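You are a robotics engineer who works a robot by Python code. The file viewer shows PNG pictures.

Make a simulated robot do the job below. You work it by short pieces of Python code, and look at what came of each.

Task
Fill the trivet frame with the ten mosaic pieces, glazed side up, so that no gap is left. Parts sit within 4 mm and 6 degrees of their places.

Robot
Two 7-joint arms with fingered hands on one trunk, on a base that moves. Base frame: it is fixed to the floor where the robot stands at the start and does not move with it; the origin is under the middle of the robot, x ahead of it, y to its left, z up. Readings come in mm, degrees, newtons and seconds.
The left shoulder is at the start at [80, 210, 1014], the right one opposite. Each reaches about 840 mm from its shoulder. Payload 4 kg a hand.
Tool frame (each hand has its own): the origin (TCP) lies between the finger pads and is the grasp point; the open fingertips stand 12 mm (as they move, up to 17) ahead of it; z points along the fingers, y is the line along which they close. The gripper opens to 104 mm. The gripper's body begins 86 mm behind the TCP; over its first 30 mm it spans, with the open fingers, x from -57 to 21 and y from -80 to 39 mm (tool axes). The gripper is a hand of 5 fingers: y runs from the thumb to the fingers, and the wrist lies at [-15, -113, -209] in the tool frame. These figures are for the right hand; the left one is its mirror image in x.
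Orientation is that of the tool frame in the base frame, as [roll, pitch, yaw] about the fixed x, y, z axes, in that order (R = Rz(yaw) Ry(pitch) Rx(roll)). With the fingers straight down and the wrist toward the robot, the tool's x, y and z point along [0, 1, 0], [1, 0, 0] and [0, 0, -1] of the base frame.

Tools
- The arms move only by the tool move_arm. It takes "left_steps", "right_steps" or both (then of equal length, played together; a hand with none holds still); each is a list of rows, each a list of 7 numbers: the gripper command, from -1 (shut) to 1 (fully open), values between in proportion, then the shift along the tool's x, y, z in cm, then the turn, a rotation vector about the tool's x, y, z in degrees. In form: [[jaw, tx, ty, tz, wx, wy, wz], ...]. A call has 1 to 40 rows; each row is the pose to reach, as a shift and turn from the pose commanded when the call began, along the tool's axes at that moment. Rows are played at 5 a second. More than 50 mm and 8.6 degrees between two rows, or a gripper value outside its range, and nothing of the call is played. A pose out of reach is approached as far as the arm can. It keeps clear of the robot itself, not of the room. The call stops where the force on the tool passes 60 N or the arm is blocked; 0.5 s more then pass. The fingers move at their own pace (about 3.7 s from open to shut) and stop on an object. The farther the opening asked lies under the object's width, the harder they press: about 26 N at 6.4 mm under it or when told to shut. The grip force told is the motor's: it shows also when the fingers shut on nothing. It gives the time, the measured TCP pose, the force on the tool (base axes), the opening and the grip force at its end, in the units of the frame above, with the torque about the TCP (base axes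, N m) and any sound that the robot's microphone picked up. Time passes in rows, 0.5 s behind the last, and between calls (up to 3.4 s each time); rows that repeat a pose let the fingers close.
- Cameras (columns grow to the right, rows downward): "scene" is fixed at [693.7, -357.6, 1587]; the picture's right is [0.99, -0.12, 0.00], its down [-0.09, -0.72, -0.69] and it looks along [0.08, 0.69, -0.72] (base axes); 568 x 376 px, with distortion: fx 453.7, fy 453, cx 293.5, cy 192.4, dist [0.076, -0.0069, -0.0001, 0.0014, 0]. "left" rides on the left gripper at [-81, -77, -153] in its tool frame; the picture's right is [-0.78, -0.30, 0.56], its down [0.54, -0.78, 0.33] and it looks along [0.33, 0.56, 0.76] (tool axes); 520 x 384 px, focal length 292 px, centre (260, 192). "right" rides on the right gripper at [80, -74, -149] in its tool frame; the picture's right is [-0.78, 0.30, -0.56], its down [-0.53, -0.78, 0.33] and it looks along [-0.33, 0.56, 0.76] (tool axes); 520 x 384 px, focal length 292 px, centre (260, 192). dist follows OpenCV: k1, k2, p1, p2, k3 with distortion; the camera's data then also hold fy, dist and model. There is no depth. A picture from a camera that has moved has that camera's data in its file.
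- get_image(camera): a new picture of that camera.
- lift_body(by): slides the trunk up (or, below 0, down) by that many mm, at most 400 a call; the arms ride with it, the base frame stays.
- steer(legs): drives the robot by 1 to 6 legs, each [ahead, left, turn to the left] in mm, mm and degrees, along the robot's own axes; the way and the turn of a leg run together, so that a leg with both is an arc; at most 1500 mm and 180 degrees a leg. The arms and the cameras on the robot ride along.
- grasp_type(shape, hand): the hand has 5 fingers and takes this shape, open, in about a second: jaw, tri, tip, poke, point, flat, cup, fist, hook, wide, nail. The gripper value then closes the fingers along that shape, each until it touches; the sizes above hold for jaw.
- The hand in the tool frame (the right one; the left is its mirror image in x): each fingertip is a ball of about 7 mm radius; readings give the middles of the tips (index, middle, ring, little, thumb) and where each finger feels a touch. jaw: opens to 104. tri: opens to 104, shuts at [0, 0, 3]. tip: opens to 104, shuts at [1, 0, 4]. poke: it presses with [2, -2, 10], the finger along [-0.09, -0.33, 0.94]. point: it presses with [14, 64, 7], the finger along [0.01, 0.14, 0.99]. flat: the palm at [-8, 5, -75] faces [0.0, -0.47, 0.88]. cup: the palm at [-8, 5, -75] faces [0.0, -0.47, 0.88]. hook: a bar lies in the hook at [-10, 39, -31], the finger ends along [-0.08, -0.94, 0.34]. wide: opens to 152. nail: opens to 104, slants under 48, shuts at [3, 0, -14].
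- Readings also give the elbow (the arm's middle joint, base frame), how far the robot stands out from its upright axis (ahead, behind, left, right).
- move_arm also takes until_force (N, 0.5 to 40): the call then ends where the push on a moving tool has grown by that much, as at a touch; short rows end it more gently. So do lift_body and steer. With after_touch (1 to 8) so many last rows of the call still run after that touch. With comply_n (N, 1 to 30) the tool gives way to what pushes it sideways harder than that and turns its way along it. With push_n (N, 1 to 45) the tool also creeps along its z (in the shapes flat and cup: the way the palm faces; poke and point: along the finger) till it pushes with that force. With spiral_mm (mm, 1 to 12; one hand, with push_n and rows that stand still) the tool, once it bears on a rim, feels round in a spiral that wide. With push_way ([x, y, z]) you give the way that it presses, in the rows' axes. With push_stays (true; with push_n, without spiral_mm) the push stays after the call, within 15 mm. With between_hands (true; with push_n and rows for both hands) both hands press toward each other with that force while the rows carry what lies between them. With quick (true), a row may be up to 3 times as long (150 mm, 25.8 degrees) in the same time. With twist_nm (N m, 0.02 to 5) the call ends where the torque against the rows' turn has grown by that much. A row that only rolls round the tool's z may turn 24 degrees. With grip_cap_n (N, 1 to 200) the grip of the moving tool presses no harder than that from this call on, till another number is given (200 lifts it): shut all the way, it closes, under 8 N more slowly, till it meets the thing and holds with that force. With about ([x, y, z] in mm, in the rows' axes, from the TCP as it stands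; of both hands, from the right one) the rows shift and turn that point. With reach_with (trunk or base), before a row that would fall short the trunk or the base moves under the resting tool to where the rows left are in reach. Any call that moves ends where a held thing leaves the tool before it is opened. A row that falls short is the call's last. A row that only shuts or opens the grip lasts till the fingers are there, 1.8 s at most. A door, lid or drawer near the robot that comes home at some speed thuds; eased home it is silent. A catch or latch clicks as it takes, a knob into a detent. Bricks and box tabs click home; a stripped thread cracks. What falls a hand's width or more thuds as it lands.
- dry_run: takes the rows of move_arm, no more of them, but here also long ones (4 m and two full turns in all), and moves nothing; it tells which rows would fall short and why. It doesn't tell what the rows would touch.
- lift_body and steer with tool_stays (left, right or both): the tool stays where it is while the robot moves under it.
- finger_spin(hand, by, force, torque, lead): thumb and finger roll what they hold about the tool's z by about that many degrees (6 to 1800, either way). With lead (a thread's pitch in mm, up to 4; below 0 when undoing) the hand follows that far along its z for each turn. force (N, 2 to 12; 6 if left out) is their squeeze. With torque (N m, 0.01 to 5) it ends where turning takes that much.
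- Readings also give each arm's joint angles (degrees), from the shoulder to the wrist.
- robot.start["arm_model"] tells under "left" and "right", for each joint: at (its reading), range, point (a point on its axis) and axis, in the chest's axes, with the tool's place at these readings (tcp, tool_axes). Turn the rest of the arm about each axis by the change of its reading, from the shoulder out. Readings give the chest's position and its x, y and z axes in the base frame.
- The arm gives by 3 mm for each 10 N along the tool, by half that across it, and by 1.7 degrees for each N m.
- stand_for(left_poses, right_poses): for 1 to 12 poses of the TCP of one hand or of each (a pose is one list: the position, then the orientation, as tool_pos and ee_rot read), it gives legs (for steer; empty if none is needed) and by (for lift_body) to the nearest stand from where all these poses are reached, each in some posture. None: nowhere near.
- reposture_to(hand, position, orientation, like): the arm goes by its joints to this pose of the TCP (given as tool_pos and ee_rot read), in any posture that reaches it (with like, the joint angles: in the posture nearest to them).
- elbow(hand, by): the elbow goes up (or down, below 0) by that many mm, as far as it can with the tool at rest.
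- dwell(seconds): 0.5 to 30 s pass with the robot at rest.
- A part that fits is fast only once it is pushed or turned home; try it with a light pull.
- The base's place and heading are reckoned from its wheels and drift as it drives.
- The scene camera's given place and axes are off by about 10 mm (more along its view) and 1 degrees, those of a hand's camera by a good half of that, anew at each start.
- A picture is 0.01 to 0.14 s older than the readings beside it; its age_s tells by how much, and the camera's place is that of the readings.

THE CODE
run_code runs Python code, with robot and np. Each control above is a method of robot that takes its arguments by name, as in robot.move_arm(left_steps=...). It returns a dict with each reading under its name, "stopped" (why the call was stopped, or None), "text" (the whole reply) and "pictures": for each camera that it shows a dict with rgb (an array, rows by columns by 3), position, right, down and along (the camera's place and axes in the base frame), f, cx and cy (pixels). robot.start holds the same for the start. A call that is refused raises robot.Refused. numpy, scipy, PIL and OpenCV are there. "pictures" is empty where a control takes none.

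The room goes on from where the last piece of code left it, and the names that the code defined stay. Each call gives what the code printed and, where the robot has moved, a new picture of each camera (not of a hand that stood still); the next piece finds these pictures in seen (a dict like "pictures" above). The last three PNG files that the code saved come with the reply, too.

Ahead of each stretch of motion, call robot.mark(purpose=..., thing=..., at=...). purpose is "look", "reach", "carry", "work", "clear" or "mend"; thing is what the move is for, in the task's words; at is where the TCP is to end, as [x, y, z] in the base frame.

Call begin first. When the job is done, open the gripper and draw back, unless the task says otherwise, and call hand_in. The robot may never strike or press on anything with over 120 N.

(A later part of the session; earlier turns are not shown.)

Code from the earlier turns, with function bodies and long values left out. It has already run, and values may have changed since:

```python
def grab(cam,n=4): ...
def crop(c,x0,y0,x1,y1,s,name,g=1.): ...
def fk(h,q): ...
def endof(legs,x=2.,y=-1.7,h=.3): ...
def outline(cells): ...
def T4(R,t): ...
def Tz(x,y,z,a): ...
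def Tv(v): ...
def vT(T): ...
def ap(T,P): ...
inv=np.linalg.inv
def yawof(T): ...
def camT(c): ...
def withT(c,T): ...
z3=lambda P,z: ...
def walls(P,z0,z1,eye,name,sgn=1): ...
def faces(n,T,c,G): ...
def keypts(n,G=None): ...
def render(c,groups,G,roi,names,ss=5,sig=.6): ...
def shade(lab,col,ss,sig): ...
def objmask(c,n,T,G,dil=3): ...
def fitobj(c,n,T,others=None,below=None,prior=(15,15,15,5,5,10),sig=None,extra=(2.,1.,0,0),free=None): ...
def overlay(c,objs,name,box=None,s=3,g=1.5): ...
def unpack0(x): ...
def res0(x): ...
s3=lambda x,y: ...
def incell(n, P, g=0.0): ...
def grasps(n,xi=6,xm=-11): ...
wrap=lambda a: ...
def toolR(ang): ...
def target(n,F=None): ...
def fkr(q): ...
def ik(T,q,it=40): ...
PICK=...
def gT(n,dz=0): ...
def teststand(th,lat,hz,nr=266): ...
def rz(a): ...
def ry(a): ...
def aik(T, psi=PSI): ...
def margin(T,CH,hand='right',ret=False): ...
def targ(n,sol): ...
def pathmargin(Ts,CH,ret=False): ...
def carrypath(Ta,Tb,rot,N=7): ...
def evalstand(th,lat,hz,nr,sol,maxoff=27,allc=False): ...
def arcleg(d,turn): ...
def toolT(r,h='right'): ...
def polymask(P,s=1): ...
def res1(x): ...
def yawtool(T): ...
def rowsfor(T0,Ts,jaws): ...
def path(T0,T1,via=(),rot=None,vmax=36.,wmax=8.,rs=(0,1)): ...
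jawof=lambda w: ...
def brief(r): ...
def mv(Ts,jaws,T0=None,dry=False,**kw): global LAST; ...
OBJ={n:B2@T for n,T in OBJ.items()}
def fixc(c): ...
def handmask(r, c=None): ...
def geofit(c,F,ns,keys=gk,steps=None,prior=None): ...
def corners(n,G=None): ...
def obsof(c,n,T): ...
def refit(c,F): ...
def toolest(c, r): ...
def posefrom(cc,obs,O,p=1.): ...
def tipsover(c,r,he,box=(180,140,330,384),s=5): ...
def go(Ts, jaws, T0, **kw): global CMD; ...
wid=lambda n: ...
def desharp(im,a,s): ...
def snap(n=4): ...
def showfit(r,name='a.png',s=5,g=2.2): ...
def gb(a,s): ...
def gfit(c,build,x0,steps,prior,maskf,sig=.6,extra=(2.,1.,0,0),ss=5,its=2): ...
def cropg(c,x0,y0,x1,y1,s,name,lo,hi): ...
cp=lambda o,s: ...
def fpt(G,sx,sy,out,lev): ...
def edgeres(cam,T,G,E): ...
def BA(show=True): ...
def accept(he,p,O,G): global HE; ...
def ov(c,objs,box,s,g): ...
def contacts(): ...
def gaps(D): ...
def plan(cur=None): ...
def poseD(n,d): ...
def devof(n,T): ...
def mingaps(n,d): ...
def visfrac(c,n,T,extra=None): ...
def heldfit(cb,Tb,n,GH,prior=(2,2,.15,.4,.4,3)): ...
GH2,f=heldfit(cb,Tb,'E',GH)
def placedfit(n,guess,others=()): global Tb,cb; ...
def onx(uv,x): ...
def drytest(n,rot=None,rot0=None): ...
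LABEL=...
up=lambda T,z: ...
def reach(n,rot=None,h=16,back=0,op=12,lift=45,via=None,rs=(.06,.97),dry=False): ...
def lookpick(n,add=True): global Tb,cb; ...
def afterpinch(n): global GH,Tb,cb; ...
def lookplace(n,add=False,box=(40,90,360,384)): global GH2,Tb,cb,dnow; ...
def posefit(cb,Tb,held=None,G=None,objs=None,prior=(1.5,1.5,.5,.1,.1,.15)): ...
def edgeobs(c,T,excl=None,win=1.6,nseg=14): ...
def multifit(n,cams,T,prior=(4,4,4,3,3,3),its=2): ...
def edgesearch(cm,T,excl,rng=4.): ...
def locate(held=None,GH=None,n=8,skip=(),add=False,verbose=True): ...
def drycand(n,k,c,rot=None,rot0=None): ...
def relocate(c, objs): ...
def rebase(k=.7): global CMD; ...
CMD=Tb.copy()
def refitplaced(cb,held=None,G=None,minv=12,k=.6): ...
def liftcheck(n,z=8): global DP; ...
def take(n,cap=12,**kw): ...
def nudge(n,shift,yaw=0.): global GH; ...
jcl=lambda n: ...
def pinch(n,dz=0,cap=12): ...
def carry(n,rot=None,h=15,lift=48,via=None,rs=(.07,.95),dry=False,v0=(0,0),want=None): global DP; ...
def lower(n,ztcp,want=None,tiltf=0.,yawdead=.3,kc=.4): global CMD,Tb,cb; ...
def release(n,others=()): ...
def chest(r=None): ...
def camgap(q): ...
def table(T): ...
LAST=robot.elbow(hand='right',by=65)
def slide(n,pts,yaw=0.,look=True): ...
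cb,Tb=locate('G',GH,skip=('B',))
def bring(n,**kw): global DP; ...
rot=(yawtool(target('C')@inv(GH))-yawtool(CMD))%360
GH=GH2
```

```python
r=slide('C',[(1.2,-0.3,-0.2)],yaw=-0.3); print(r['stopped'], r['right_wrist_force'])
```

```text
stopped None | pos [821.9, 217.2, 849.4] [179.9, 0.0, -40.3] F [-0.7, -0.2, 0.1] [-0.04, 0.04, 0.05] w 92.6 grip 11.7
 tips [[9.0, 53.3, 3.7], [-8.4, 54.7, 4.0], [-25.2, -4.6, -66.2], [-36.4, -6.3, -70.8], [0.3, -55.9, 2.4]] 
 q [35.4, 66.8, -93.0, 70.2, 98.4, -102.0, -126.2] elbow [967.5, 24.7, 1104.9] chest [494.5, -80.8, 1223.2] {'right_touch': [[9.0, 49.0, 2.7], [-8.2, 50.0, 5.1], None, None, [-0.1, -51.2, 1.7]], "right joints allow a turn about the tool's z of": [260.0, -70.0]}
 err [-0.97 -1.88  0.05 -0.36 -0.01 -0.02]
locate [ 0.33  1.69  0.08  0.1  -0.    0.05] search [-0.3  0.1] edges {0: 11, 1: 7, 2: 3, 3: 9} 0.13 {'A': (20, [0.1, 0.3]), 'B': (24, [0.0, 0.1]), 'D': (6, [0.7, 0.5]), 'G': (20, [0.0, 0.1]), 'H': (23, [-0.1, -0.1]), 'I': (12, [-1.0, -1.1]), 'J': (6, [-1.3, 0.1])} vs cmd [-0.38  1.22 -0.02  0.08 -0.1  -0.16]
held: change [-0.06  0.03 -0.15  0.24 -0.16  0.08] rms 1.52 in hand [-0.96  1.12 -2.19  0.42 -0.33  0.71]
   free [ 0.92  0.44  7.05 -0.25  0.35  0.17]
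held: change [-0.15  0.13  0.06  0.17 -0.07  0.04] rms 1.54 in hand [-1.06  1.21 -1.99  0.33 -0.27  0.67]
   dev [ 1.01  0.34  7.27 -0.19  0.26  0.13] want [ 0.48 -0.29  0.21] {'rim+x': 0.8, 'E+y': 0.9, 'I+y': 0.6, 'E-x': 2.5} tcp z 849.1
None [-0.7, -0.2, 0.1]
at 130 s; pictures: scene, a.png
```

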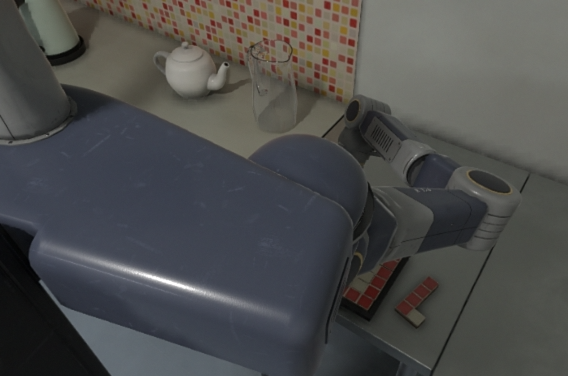

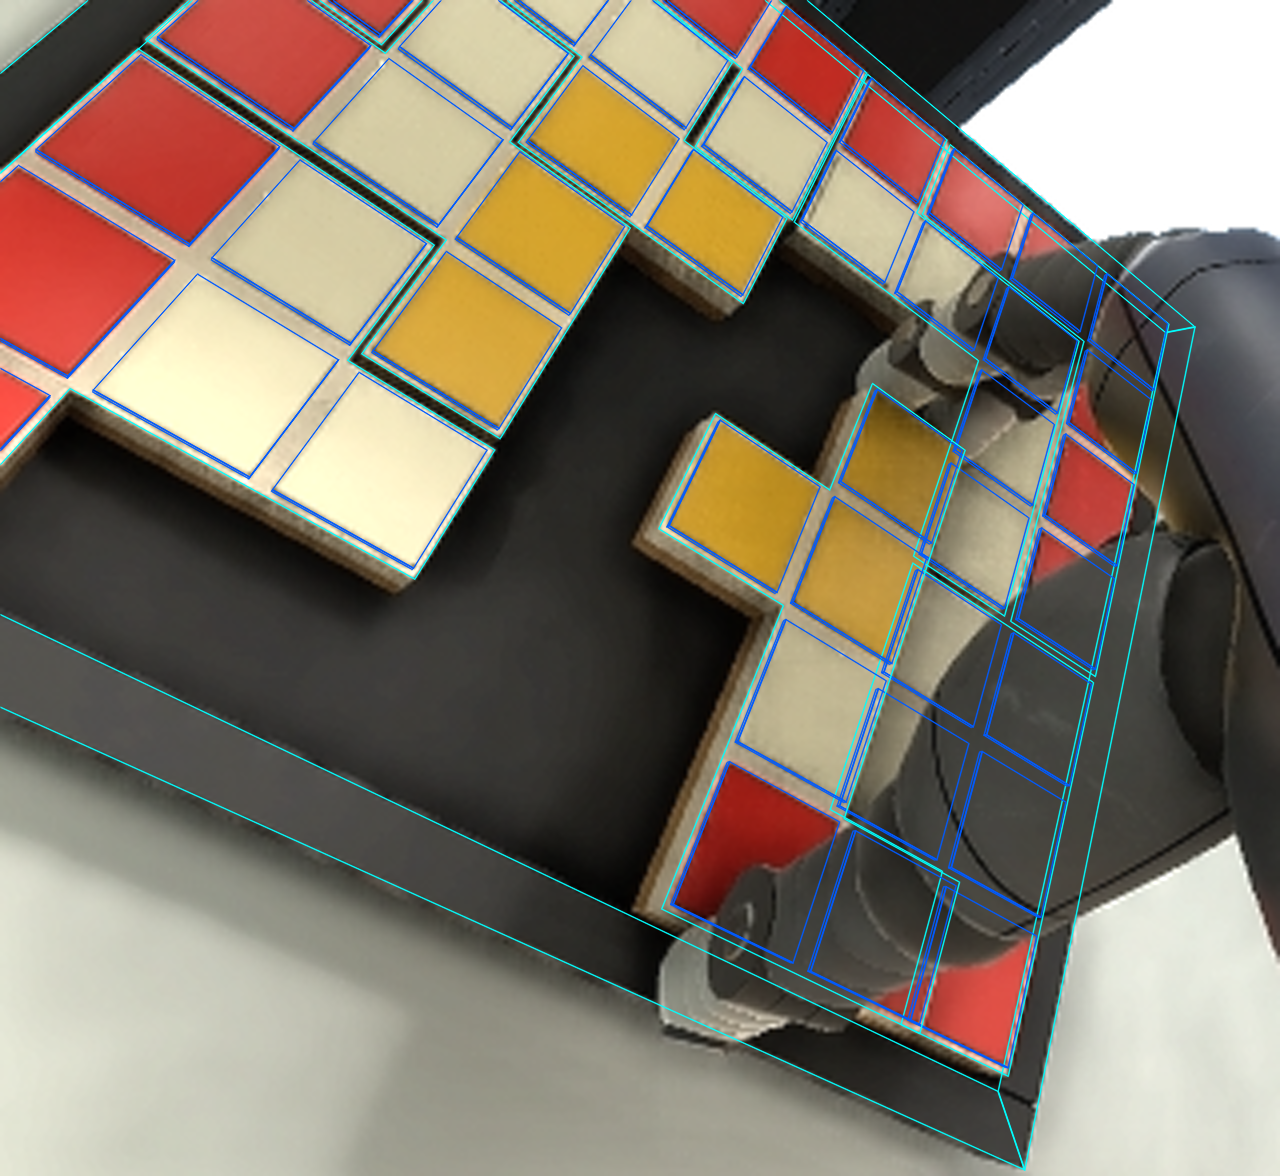

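```python
release('C',('I',))
```

```text
stopped None | pos [822.0, 217.3, 849.6] [180.0, 0.0, -40.3] F [0.4, 0.2, -0.4] [0.0, 0.0, 0.01] w 103.1 grip 0.1
 tips [[8.9, 57.6, 3.2], [-8.3, 58.4, 4.1], [-25.2, -4.6, -66.2], [-36.4, -6.3, -70.8], [-0.2, -61.0, 1.7]] 
 q [35.4, 66.9, -93.0, 70.3, 98.4, -102.0, -126.1] elbow [967.5, 24.7, 1104.9] chest [494.5, -80.7, 1223.2] {'left_mean force': [-0.01, -0.05, -0.19], 'right_mean force': [0.6, -0.11, 0.05], 'right_touch': [None, [-13.9, 57.9, 8.0], None, None, None], "right joints allow a turn about the tool's z of": [260.0, -70.0]}
 err [-0.78 -1.96 -0.52 -0.06  0.02 -0.14]
locate [ 0.25  1.73  0.19  0.06 -0.01  0.07] search [-0.1  0.3] edges {0: 11, 1: 7, 2: 3, 3: 8} 0.17 {'A': (20, [0.1, 0.3]), 'B': (24, [0.1, 0.0]), 'D': (7, [0.8, 0.6]), 'E': (5, [-1.5, -1.3]), 'G': (20, [-0.0, 0.1]), 'H': (23, [-0.1, -0.1]), 'I': (13, [-1.2, -1.0]), 'J': (6, [-1.3, -0.0])} vs cmd [-0.43  1.13 -0.13  0.11 -0.11 -0.12]
C free fit [-0.56  0.42 -1.29 -0.05  0.59 -0.11] 1.65 | flat fit [-0.03 -0.1  -0.27] 1.63 {'rim+x': 1.6, 'E+y': 1.2, 'I+y': 0.6, 'E-x': 1.6}
I free fit [-0.04  0.57  0.33 -0.1  -0.4   1.41] 1.96 | flat fit [-0.43  0.7   1.57] 1.98 {'A-y': 0.6, 'D+y': -0.8, 'E+x': 1.6, 'rim-x': 1.8, 'C-y': 2.6, 'D-x': 0.2}
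at 131 s; pictures: scene, right, a.png
```

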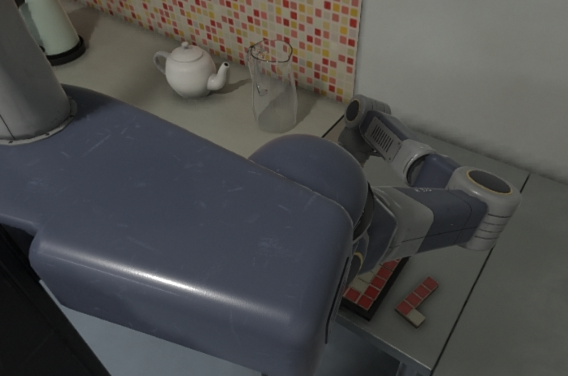

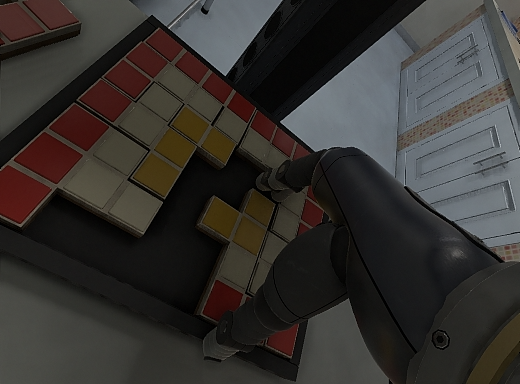

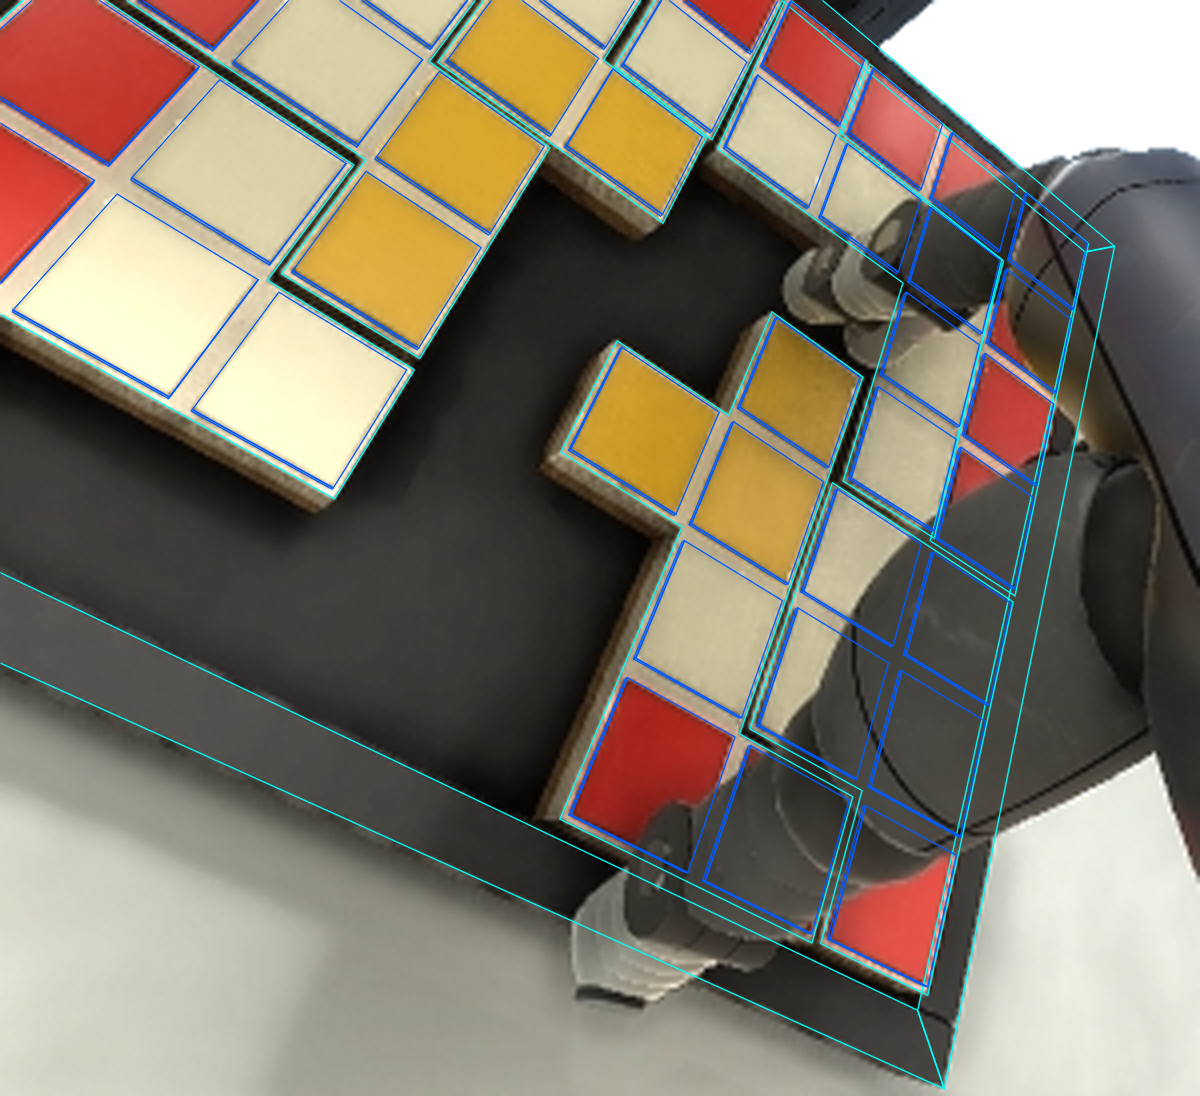

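```python
PICK['J']=(1,(1.2,0),1)
print(LABEL['J'],LABEL['F'])
drycand('J',1,(1.2,0))
r=reach('J',dry=True); print(r['text'][:300])
print(OBJ['J'][:3,3],OBJ['F'][:3,3], CMD[:3,3], Tb[:3,3])
```

```text
right L-shaped mosaic piece centre mosaic piece
J 1 (1.2, 0) phi 77 0 rows 9 17 : every row is in reach
16 every row is in reach
right fingertips at the last pose, as now bent (base frame): [[901.0, 92.0, 846.0], [914.0, 103.0, 845.0], [965.0, 62.0, 915.0], [975.0, 68.0, 920.0], [978.0, 2.0, 848.0]]
every row is in reach
right fingertips at the last pose, as now bent (base frame): [[901.0, 92.0, 846.0], [914.0, 103.0, 845.0], [965.0, 62.0, 915.0], [975.0, 68.0, 920.0], [978.0, 2.0, 848.0]]
[917.36  33.26 830.84] [874.41 322.37 830.61] [822.41 215.98 849.06] [821.34 215.4  849.18]
at 131 s; pictures: scene
```

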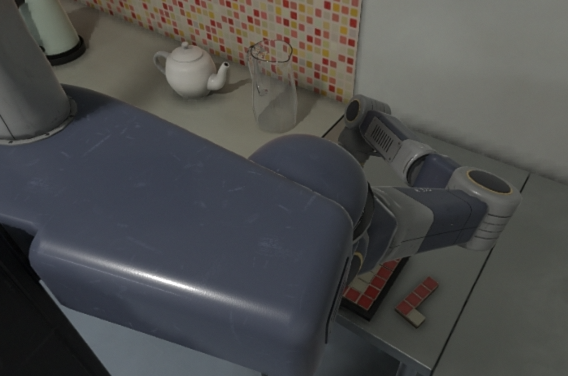

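```python
take('J',cap=12)
```

```text
stopped None | pos [941.1, 51.2, 848.2] [180.0, -0.1, -143.2] F [0.3, 0.3, 0.2] [0.0, 0.02, 0.0] w 34.5 grip 0.1
 tips [[7.7, 25.0, 3.9], [-9.1, 24.8, 4.5], [-24.4, -7.0, -54.6], [-35.8, -7.5, -61.8], [-0.4, -25.4, 2.5]] 
 q [105.8, 76.3, -115.2, 101.1, 109.8, -54.8, -78.3] elbow [932.4, -304.1, 1159.9] chest [494.6, -81.2, 1224.2] {"right joints allow a turn about the tool's z of": [40.0, -160.0]}
 err [ 0.46  0.3   1.65 -0.06  0.11 -0.29]
locate [ 0.65  0.03 -0.43  0.12 -0.08 -0.01] search [-0.3  0.3] edges {0: 8, 1: 8, 2: 0, 3: 0} 0.24 {'A': (20, [0.0, -0.1]), 'B': (24, [-0.1, -0.1]), 'C': (24, [-0.0, 0.1]), 'D': (19, [-0.0, 0.1]), 'E': (20, [0.3, 0.1]), 'F': (22, [-0.0, -0.0]), 'G': (16, [-0.2, -0.1]), 'H': (3, [-0.4, -0.1]), 'I': (24, [-0.1, -0.0]), 'J': (12, [0.5, 0.0])} vs cmd [-0.2   0.13  0.49  0.05 -0.02 -0.23]
J seen off by [-0.37  0.11  0.25] 1.6
to go [ 0.6   0.   15.51 -0.05  0.02 -0.02]
stopped None | pos [940.0, 52.9, 834.0] [180.0, -0.1, -143.1] F [-0.8, 0.0, -0.2] [-0.05, 0.0, 0.0] w 19.6 grip 11.7
 tips [[9.9, 15.6, 4.0], [-9.0, 16.5, 4.6], [-24.6, -7.0, -61.6], [-35.9, -7.1, -66.7], [-0.6, -18.1, 3.9]] 
 q [105.5, 74.2, -116.7, 99.6, 108.2, -53.8, -79.3] elbow [931.5, -297.4, 1150.9] chest [494.6, -81.3, 1224.2] {'left_mean force': [0.06, 0.01, 0.11], 'right_mean force': [0.14, 0.16, -0.09], 'right_touch': [[8.8, 11.4, 4.1], [-9.0, 11.3, 3.9], None, None, [-0.1, -12.6, 3.1]], "right joints allow a turn about the tool's z of": [30.0, -160.0]}
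 err [-0.06  1.21 -0.16 -0.1   0.13 -0.17]
locate [ 0.84 -0.22  0.75 -0.04  0.04  0.09] search [-0.3  0.1] edges {0: 7, 1: 6, 2: 0, 3: 0} 0.18 {'A': (20, [0.0, 0.0]), 'B': (24, [-0.1, -0.1]), 'C': (24, [-0.1, -0.0]), 'D': (15, [0.8, -0.4]), 'E': (20, [0.0, 0.2]), 'F': (24, [-0.0, 0.0]), 'G': (17, [-0.0, -0.0]), 'I': (24, [-0.1, 0.1])} vs cmd [ 0.35  0.94  1.25 -0.14  0.1  -0.2 ]
J shifted by [-0.16  0.65  0.75] 1.56
free [-0.12 -0.13  0.16  0.73  0.52  0.25] in hand [ 0.19  1.26 -1.75 -0.13  0.09  0.73]
at 137 s; pictures: scene, right, a.png
```

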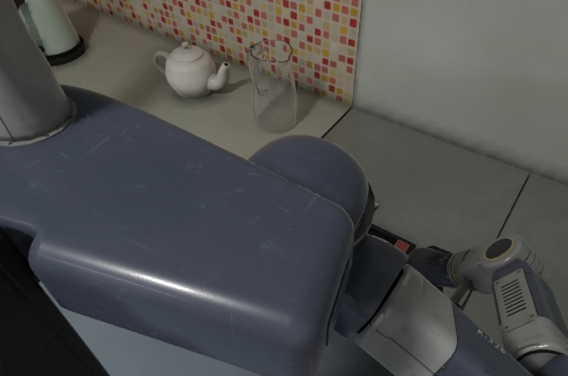

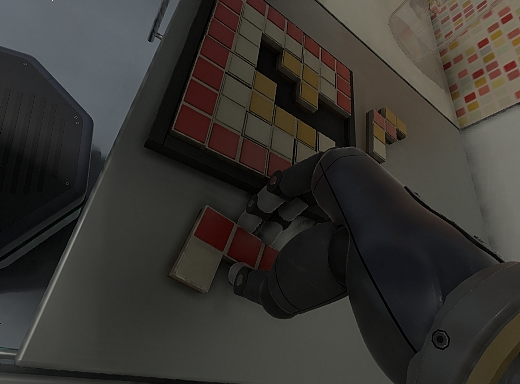

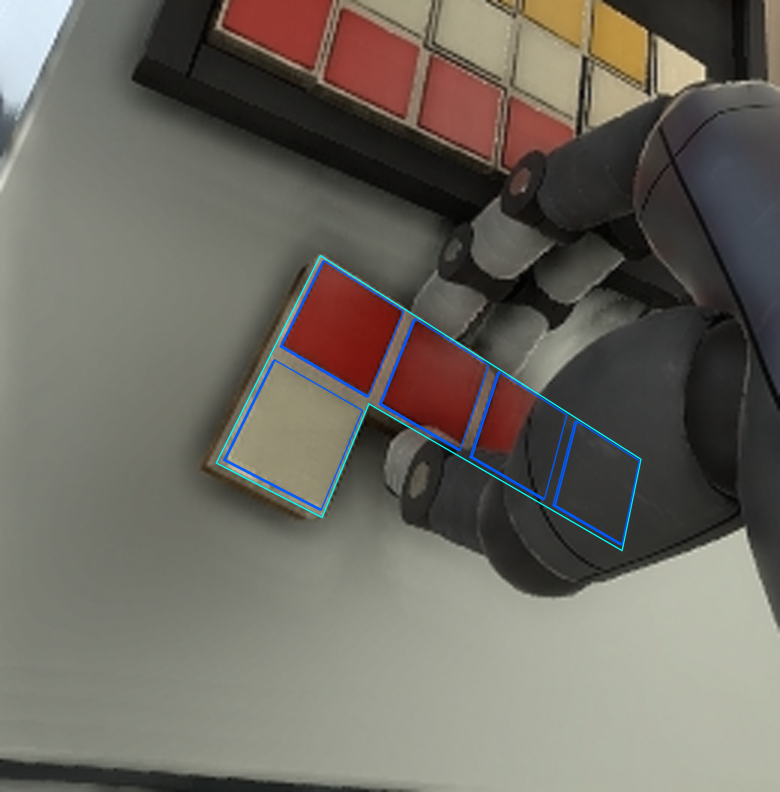

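```python
refitplaced(cb,'J',GH,minv=15,k=.4)
DP=plan(); print(DP['J'],DP['F'])
bring('J',h=15,want=[0.6,-0.3,0])
```

```text
E was [-0.34  0.08  0.08] seen [-0.2   0.19 -0.11]
   I was [-0.43  0.7   1.57] seen [-0.19  1.06  1.13]
   A was [-0.31  0.11  0.08] seen [-0.34  0.11 -0.04]
   B was [-1.05 -1.03 -0.02] seen [-1.02 -1.05  0.02]
   G was [-1.31 -0.98  0.03] seen [-1.38 -1.02 -0.11]
   C was [-0.03 -0.1  -0.27] seen [ 0.09  0.09 -0.45]
[ 0.61 -0.39 -0.22] [ 0.15 -0.53  0.14]
15 every row is in reach
right fingertips at the last pose, as now bent (base frame): [[894.0, 227.0, 853.0], [908.0, 216.0, 853.0], [905.0, 187.0, 918.0], [914.0, 180.0, 924.0], [879.0, 196.0, 854.0]]
stopped None | pos [890.8, 208.2, 857.6] [180.0, 0.0, 139.2] F [0.2, -0.6, -1.0] [0.0, 0.01, 0.01] w 19.2 grip 12.5
 tips [[9.9, 15.6, 4.0], [-9.0, 16.5, 4.6], [-25.4, -6.0, -65.1], [-36.7, -6.0, -71.2], [-0.6, -18.1, 3.9]] 
 q [78.8, 47.8, -108.7, 116.4, 12.5, -76.2, 61.9] elbow [938.3, -167.9, 1026.7] chest [494.4, -80.8, 1224.5] {'right_touch': [[9.0, 11.3, 4.3], [-8.9, 11.0, 4.5], None, None, [-0.1, -12.5, 2.6]], "right joints allow a turn about the tool's z of": [50.0, -50.0]}
 err [-0.95 -0.68 -0.99  0.12 -0.04  0.16]
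camgap 119.17901876902404
locate [-1.   -0.55 -0.28 -0.01  0.1  -0.04] search [-0.1 -0.5] edges {0: 4, 1: 6, 2: 5, 3: 0} 0.07 {'C': (24, [0.1, 0.1]), 'E': (19, [0.1, -0.1]), 'F': (24, [-0.1, -0.1]), 'G': (7, [0.0, 0.1]), 'H': (9, [-0.4, -0.1]), 'I': (5, [-0.9, 0.0])} vs cmd [-1.62 -0.96 -0.45  0.15 -0.03  0.13]
held: change [-0.29 -0.02  0.18 -0.13  0.71 -0.12] rms 1.57 in hand [-0.07  1.27 -1.58 -0.27 -0.61  0.62]
   free [-0.41 -1.62 15.65  0.68  0.28 -0.25]
held: change [-0.27  0.01  0.18 -0.06  0.66 -0.11] rms 1.53 in hand [-0.05  1.25 -1.59 -0.2  -0.57  0.62]
   dev [-0.39 -1.64 15.64  0.63  0.21 -0.24] want [ 0.61 -0.39 -0.22] {'H-y': 0.3, 'H-x': 1.1, 'rim+x': 2.0, 'C+y': 2.7, 'C-x': 1.1} tcp z 857.1
   E was [-0.29  0.12  0.01] seen [-0.27  0.27 -0.07]
   C was [ 0.02 -0.03 -0.34] seen [ 0.02  0.1  -0.24]
[ 0.62 -0.32 -0.21]
at 141 s; pictures: scene, right, a.png
```

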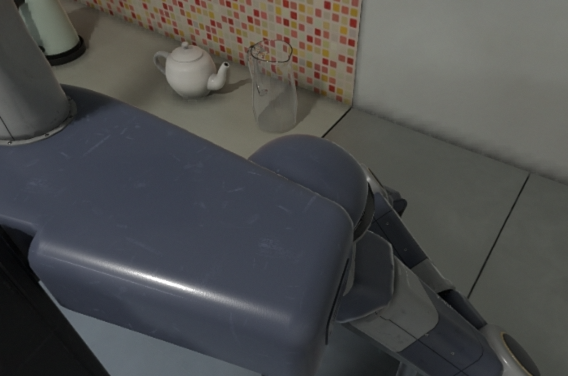

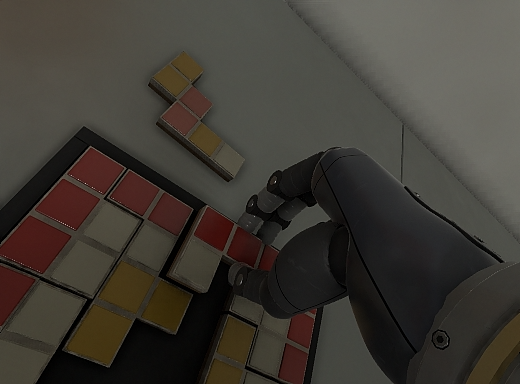

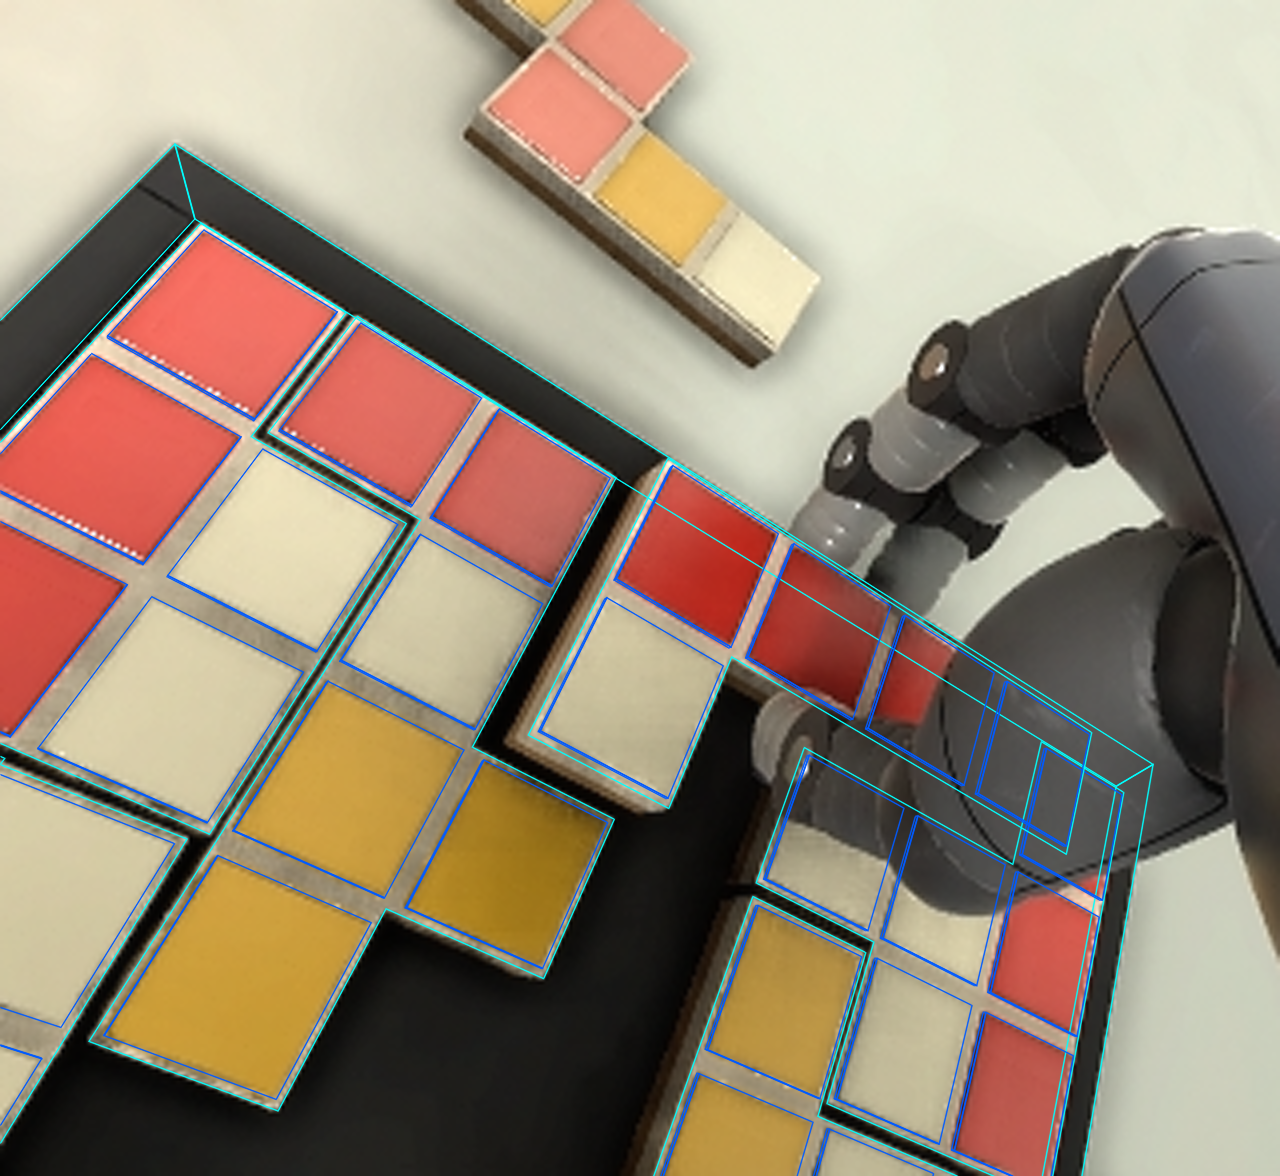

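```python
GH=GH2; lower('J',848.6,want=[0.5,-0.3,-0.1],kc=.2)
```

```text
stopped None | pos [890.4, 210.1, 847.3] [-180.0, 0.0, 139.4] F [-0.8, -0.3, 0.5] [0.01, 0.02, 0.01] w 18.2 grip 12.1
 tips [[8.3, 16.5, 4.1], [-9.0, 16.5, 4.6], [-25.4, -6.0, -65.1], [-36.7, -6.0, -71.2], [0.1, -17.7, 2.8]] 
 q [78.9, 47.1, -109.7, 115.1, 11.5, -74.9, 62.1] elbow [933.6, -166.1, 1023.6] chest [495.0, -81.8, 1223.0] {'right_touch': [[8.1, 10.9, 5.6], [-8.6, 11.4, 4.3], None, None, [0.5, -12.6, 3.1]], "right joints allow a turn about the tool's z of": [50.0, -50.0]}
 err [ 0.92  0.57  1.3  -0.02 -0.01 -0.17]
locate [-0.37 -0.44 -0.33  0.07  0.15 -0.06] search [-0.3 -0.3] edges {0: 4, 1: 7, 2: 5, 3: 0} 0.15 {'C': (21, [0.4, 0.1]), 'E': (19, [0.0, -0.1]), 'F': (24, [-0.2, -0.1]), 'G': (6, [-0.4, -0.0]), 'H': (10, [-0.4, 0.1]), 'I': (5, [-1.5, 0.1])} vs cmd [-1.11 -0.5  -0.23  0.18  0.1  -0.02]
held: change [-0.38 -0.01 -0.41 -0.67 -1.1  -1.54] rms 1.64 in hand [-0.3   1.24 -2.07 -0.87  0.54 -0.91]
   free [ 0.89  0.28  6.65 -0.34  0.93 -1.63]
held: change [-0.56 -0.33  0.02 -0.85 -0.82 -1.65] rms 1.58 in hand [-0.45  1.57 -1.66 -1.04  0.26 -1.02]
   dev [ 0.57  0.46  7.08 -0.06  1.1  -1.73] want [ 0.62 -0.32 -0.21] {'H-y': 1.9, 'H-x': 0.5, 'rim+x': -0.1, 'C+y': -0.1, 'C-x': 2.5} tcp z 848.5
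at 143 s; pictures: scene, right, a.png
```

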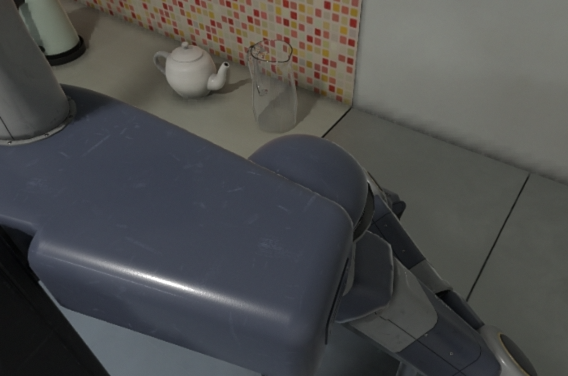

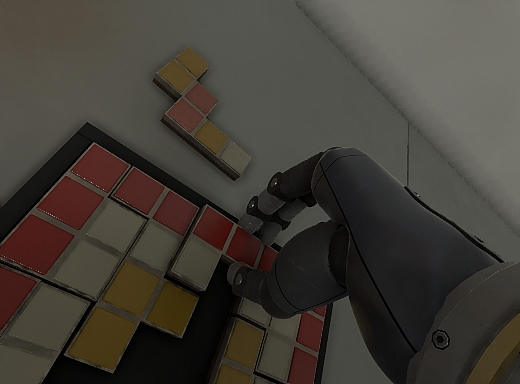

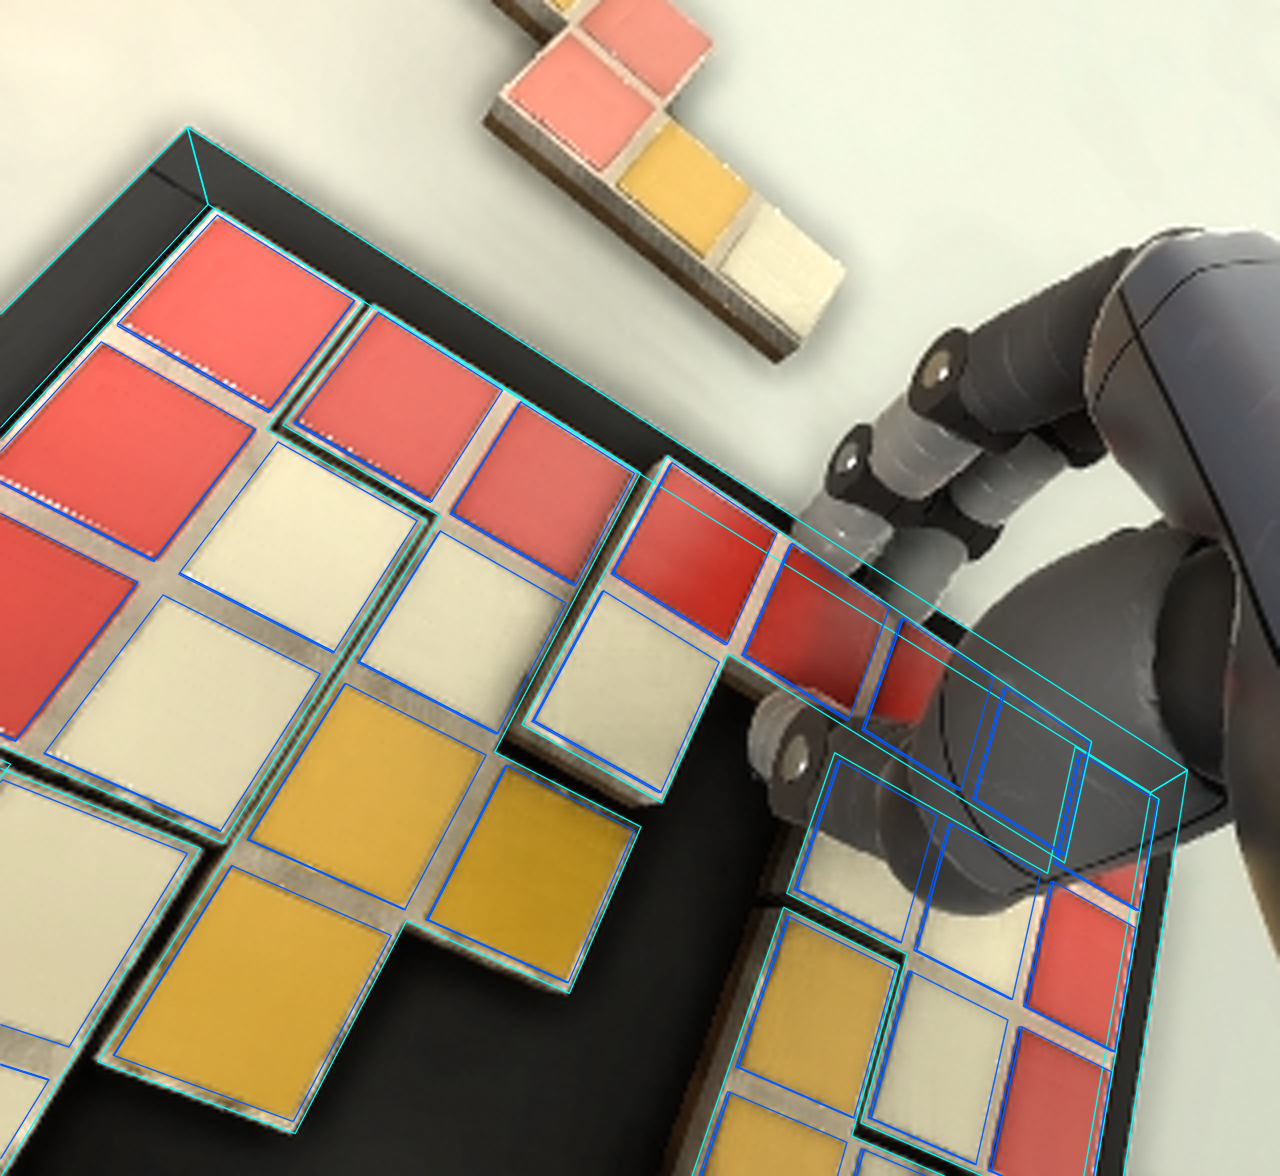

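```python
GH=GH2
r=slide('J',[(-0.1,-0.3,0),(-0.1,-0.5,-0.3)],yaw=1.6); print(r['stopped'], r['right_wrist_force'])
```

```text
stopped None | pos [890.8, 210.3, 847.1] [179.7, -0.2, 141.1] F [-0.3, 0.2, 0.4] [0.01, 0.0, -0.02] w 18.2 grip 12.1
 tips [[8.3, 16.5, 4.1], [-9.0, 16.5, 4.6], [-25.4, -6.0, -65.1], [-36.7, -6.0, -71.2], [0.1, -17.7, 2.8]] 
 q [79.8, 47.8, -110.4, 115.2, 12.1, -72.8, 60.9] elbow [933.3, -172.7, 1028.2] chest [495.0, -82.0, 1223.0] {'right_touch': [[7.8, 12.0, 6.0], [-8.8, 11.0, 4.3], None, None, [1.5, -12.9, 3.9]], "right joints allow a turn about the tool's z of": [60.0, -50.0]}
 err [ 0.76  0.72  1.07 -0.36  0.06 -0.12]
locate [-0.43 -0.27 -0.65  0.05  0.13 -0.08] search [-0.1 -0.3] edges {0: 4, 1: 8, 2: 5, 3: 0} 0.18 {'C': (20, [0.3, 0.2]), 'E': (19, [0.1, -0.1]), 'F': (24, [-0.3, -0.1]), 'G': (7, [-0.2, -0.1]), 'H': (11, [-0.3, 0.1]), 'I': (5, [-1.2, -0.1])} vs cmd [-1.   -0.02 -0.24 -0.14  0.28 -0.13]
held: change [-0.03  0.02  0.02 -0.35 -0.3  -0.12] rms 1.69 in hand [-0.47  1.55 -1.67 -1.39  0.57 -1.13]
   free [ 0.99  0.1   6.79 -0.2   1.13 -0.13]
held: change [ 0.02  0.01  0.04 -0.28 -0.55 -0.21] rms 1.7 in hand [-0.42  1.56 -1.65 -1.33  0.82 -1.23]
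   dev [ 0.98  0.05  6.8  -0.45  1.06 -0.23] want [ 0.62 -0.32 -0.21] {'H-y': 2.0, 'H-x': 2.5, 'rim+x': 0.6, 'C+y': 1.1, 'C-x': 2.4} tcp z 848.2
None [-0.3, 0.2, 0.4]
at 144 s; pictures: scene, a.png
```

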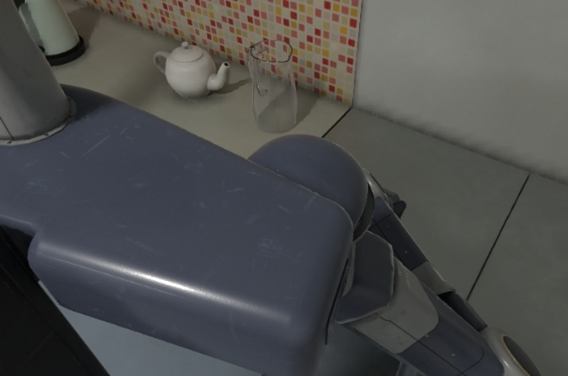

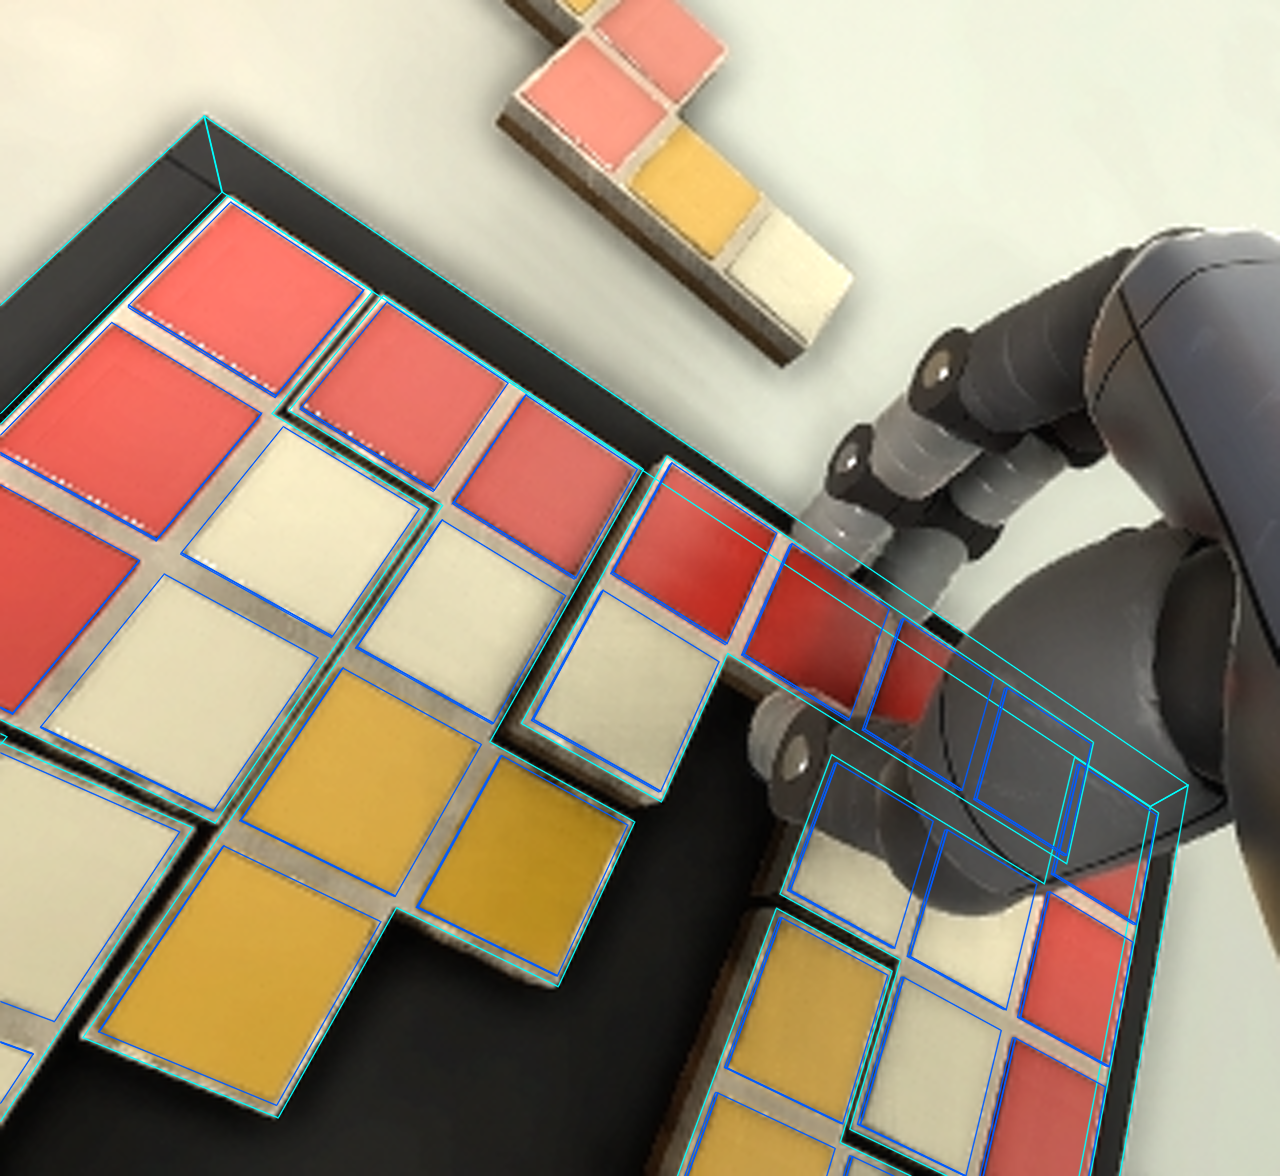

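```python
GH=GH2
r=slide('J',[(-0.6,0,0)],yaw=0.1)
g=mingaps('J',dnow[[0,1,5]])
if min(g.values())>=0.6 and not r['stopped']: release('J',('C',))
```

```text
stopped None | pos [890.5, 210.3, 846.9] [179.7, -0.2, 141.1] F [0.3, 0.8, 0.4] [0.02, -0.03, 0.02] w 18.3 grip 11.8
 tips [[8.3, 16.5, 4.1], [-9.0, 16.5, 4.6], [-25.4, -6.0, -65.1], [-36.7, -6.0, -71.2], [0.1, -17.8, 3.1]] 
 q [79.8, 47.8, -110.5, 115.2, 12.1, -72.8, 60.9] elbow [933.3, -172.7, 1028.2] chest [495.0, -81.9, 1223.0] {'right_touch': [[7.8, 12.1, 4.5], [-8.5, 11.1, 4.1], None, None, [0.0, -12.4, 3.1]], "right joints allow a turn about the tool's z of": [60.0, -50.0]}
 err [ 0.87  0.62  1.29 -0.04 -0.11  0.1 ]
locate [-0.46 -0.25 -0.67  0.04  0.13 -0.07] search [-0.1 -0.3] edges {0: 4, 1: 8, 2: 5, 3: 0} 0.15 {'C': (20, [0.3, 0.3]), 'E': (19, [0.0, -0.1]), 'F': (24, [-0.1, -0.2]), 'G': (7, [-0.1, 0.1]), 'H': (10, [-0.3, 0.0]), 'I': (5, [-1.1, -0.3])} vs cmd [-0.83  0.41 -0.08 -0.14  0.29 -0.02]
held: change [ 0.73  0.12 -0.26  0.45  0.11  1.28] rms 1.76 in hand [ 0.17  1.46 -1.85 -0.88  0.69  0.05]
   free [ 0.93 -0.49  6.39 -0.32  0.61  1.04]
held: change [ 0.66 -0.   -0.1   0.27  0.11  1.24] rms 1.75 in hand [ 0.1   1.57 -1.71 -1.06  0.7   0.01]
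   dev [ 0.81 -0.42  6.55 -0.32  0.8   1.  ] want [ 0.62 -0.32 -0.21] {'H-y': 1.4, 'H-x': 2.6, 'rim+x': -0.0, 'C+y': 1.2, 'C-x': 1.3} tcp z 848.0
at 144 s; pictures: scene, a.png
```

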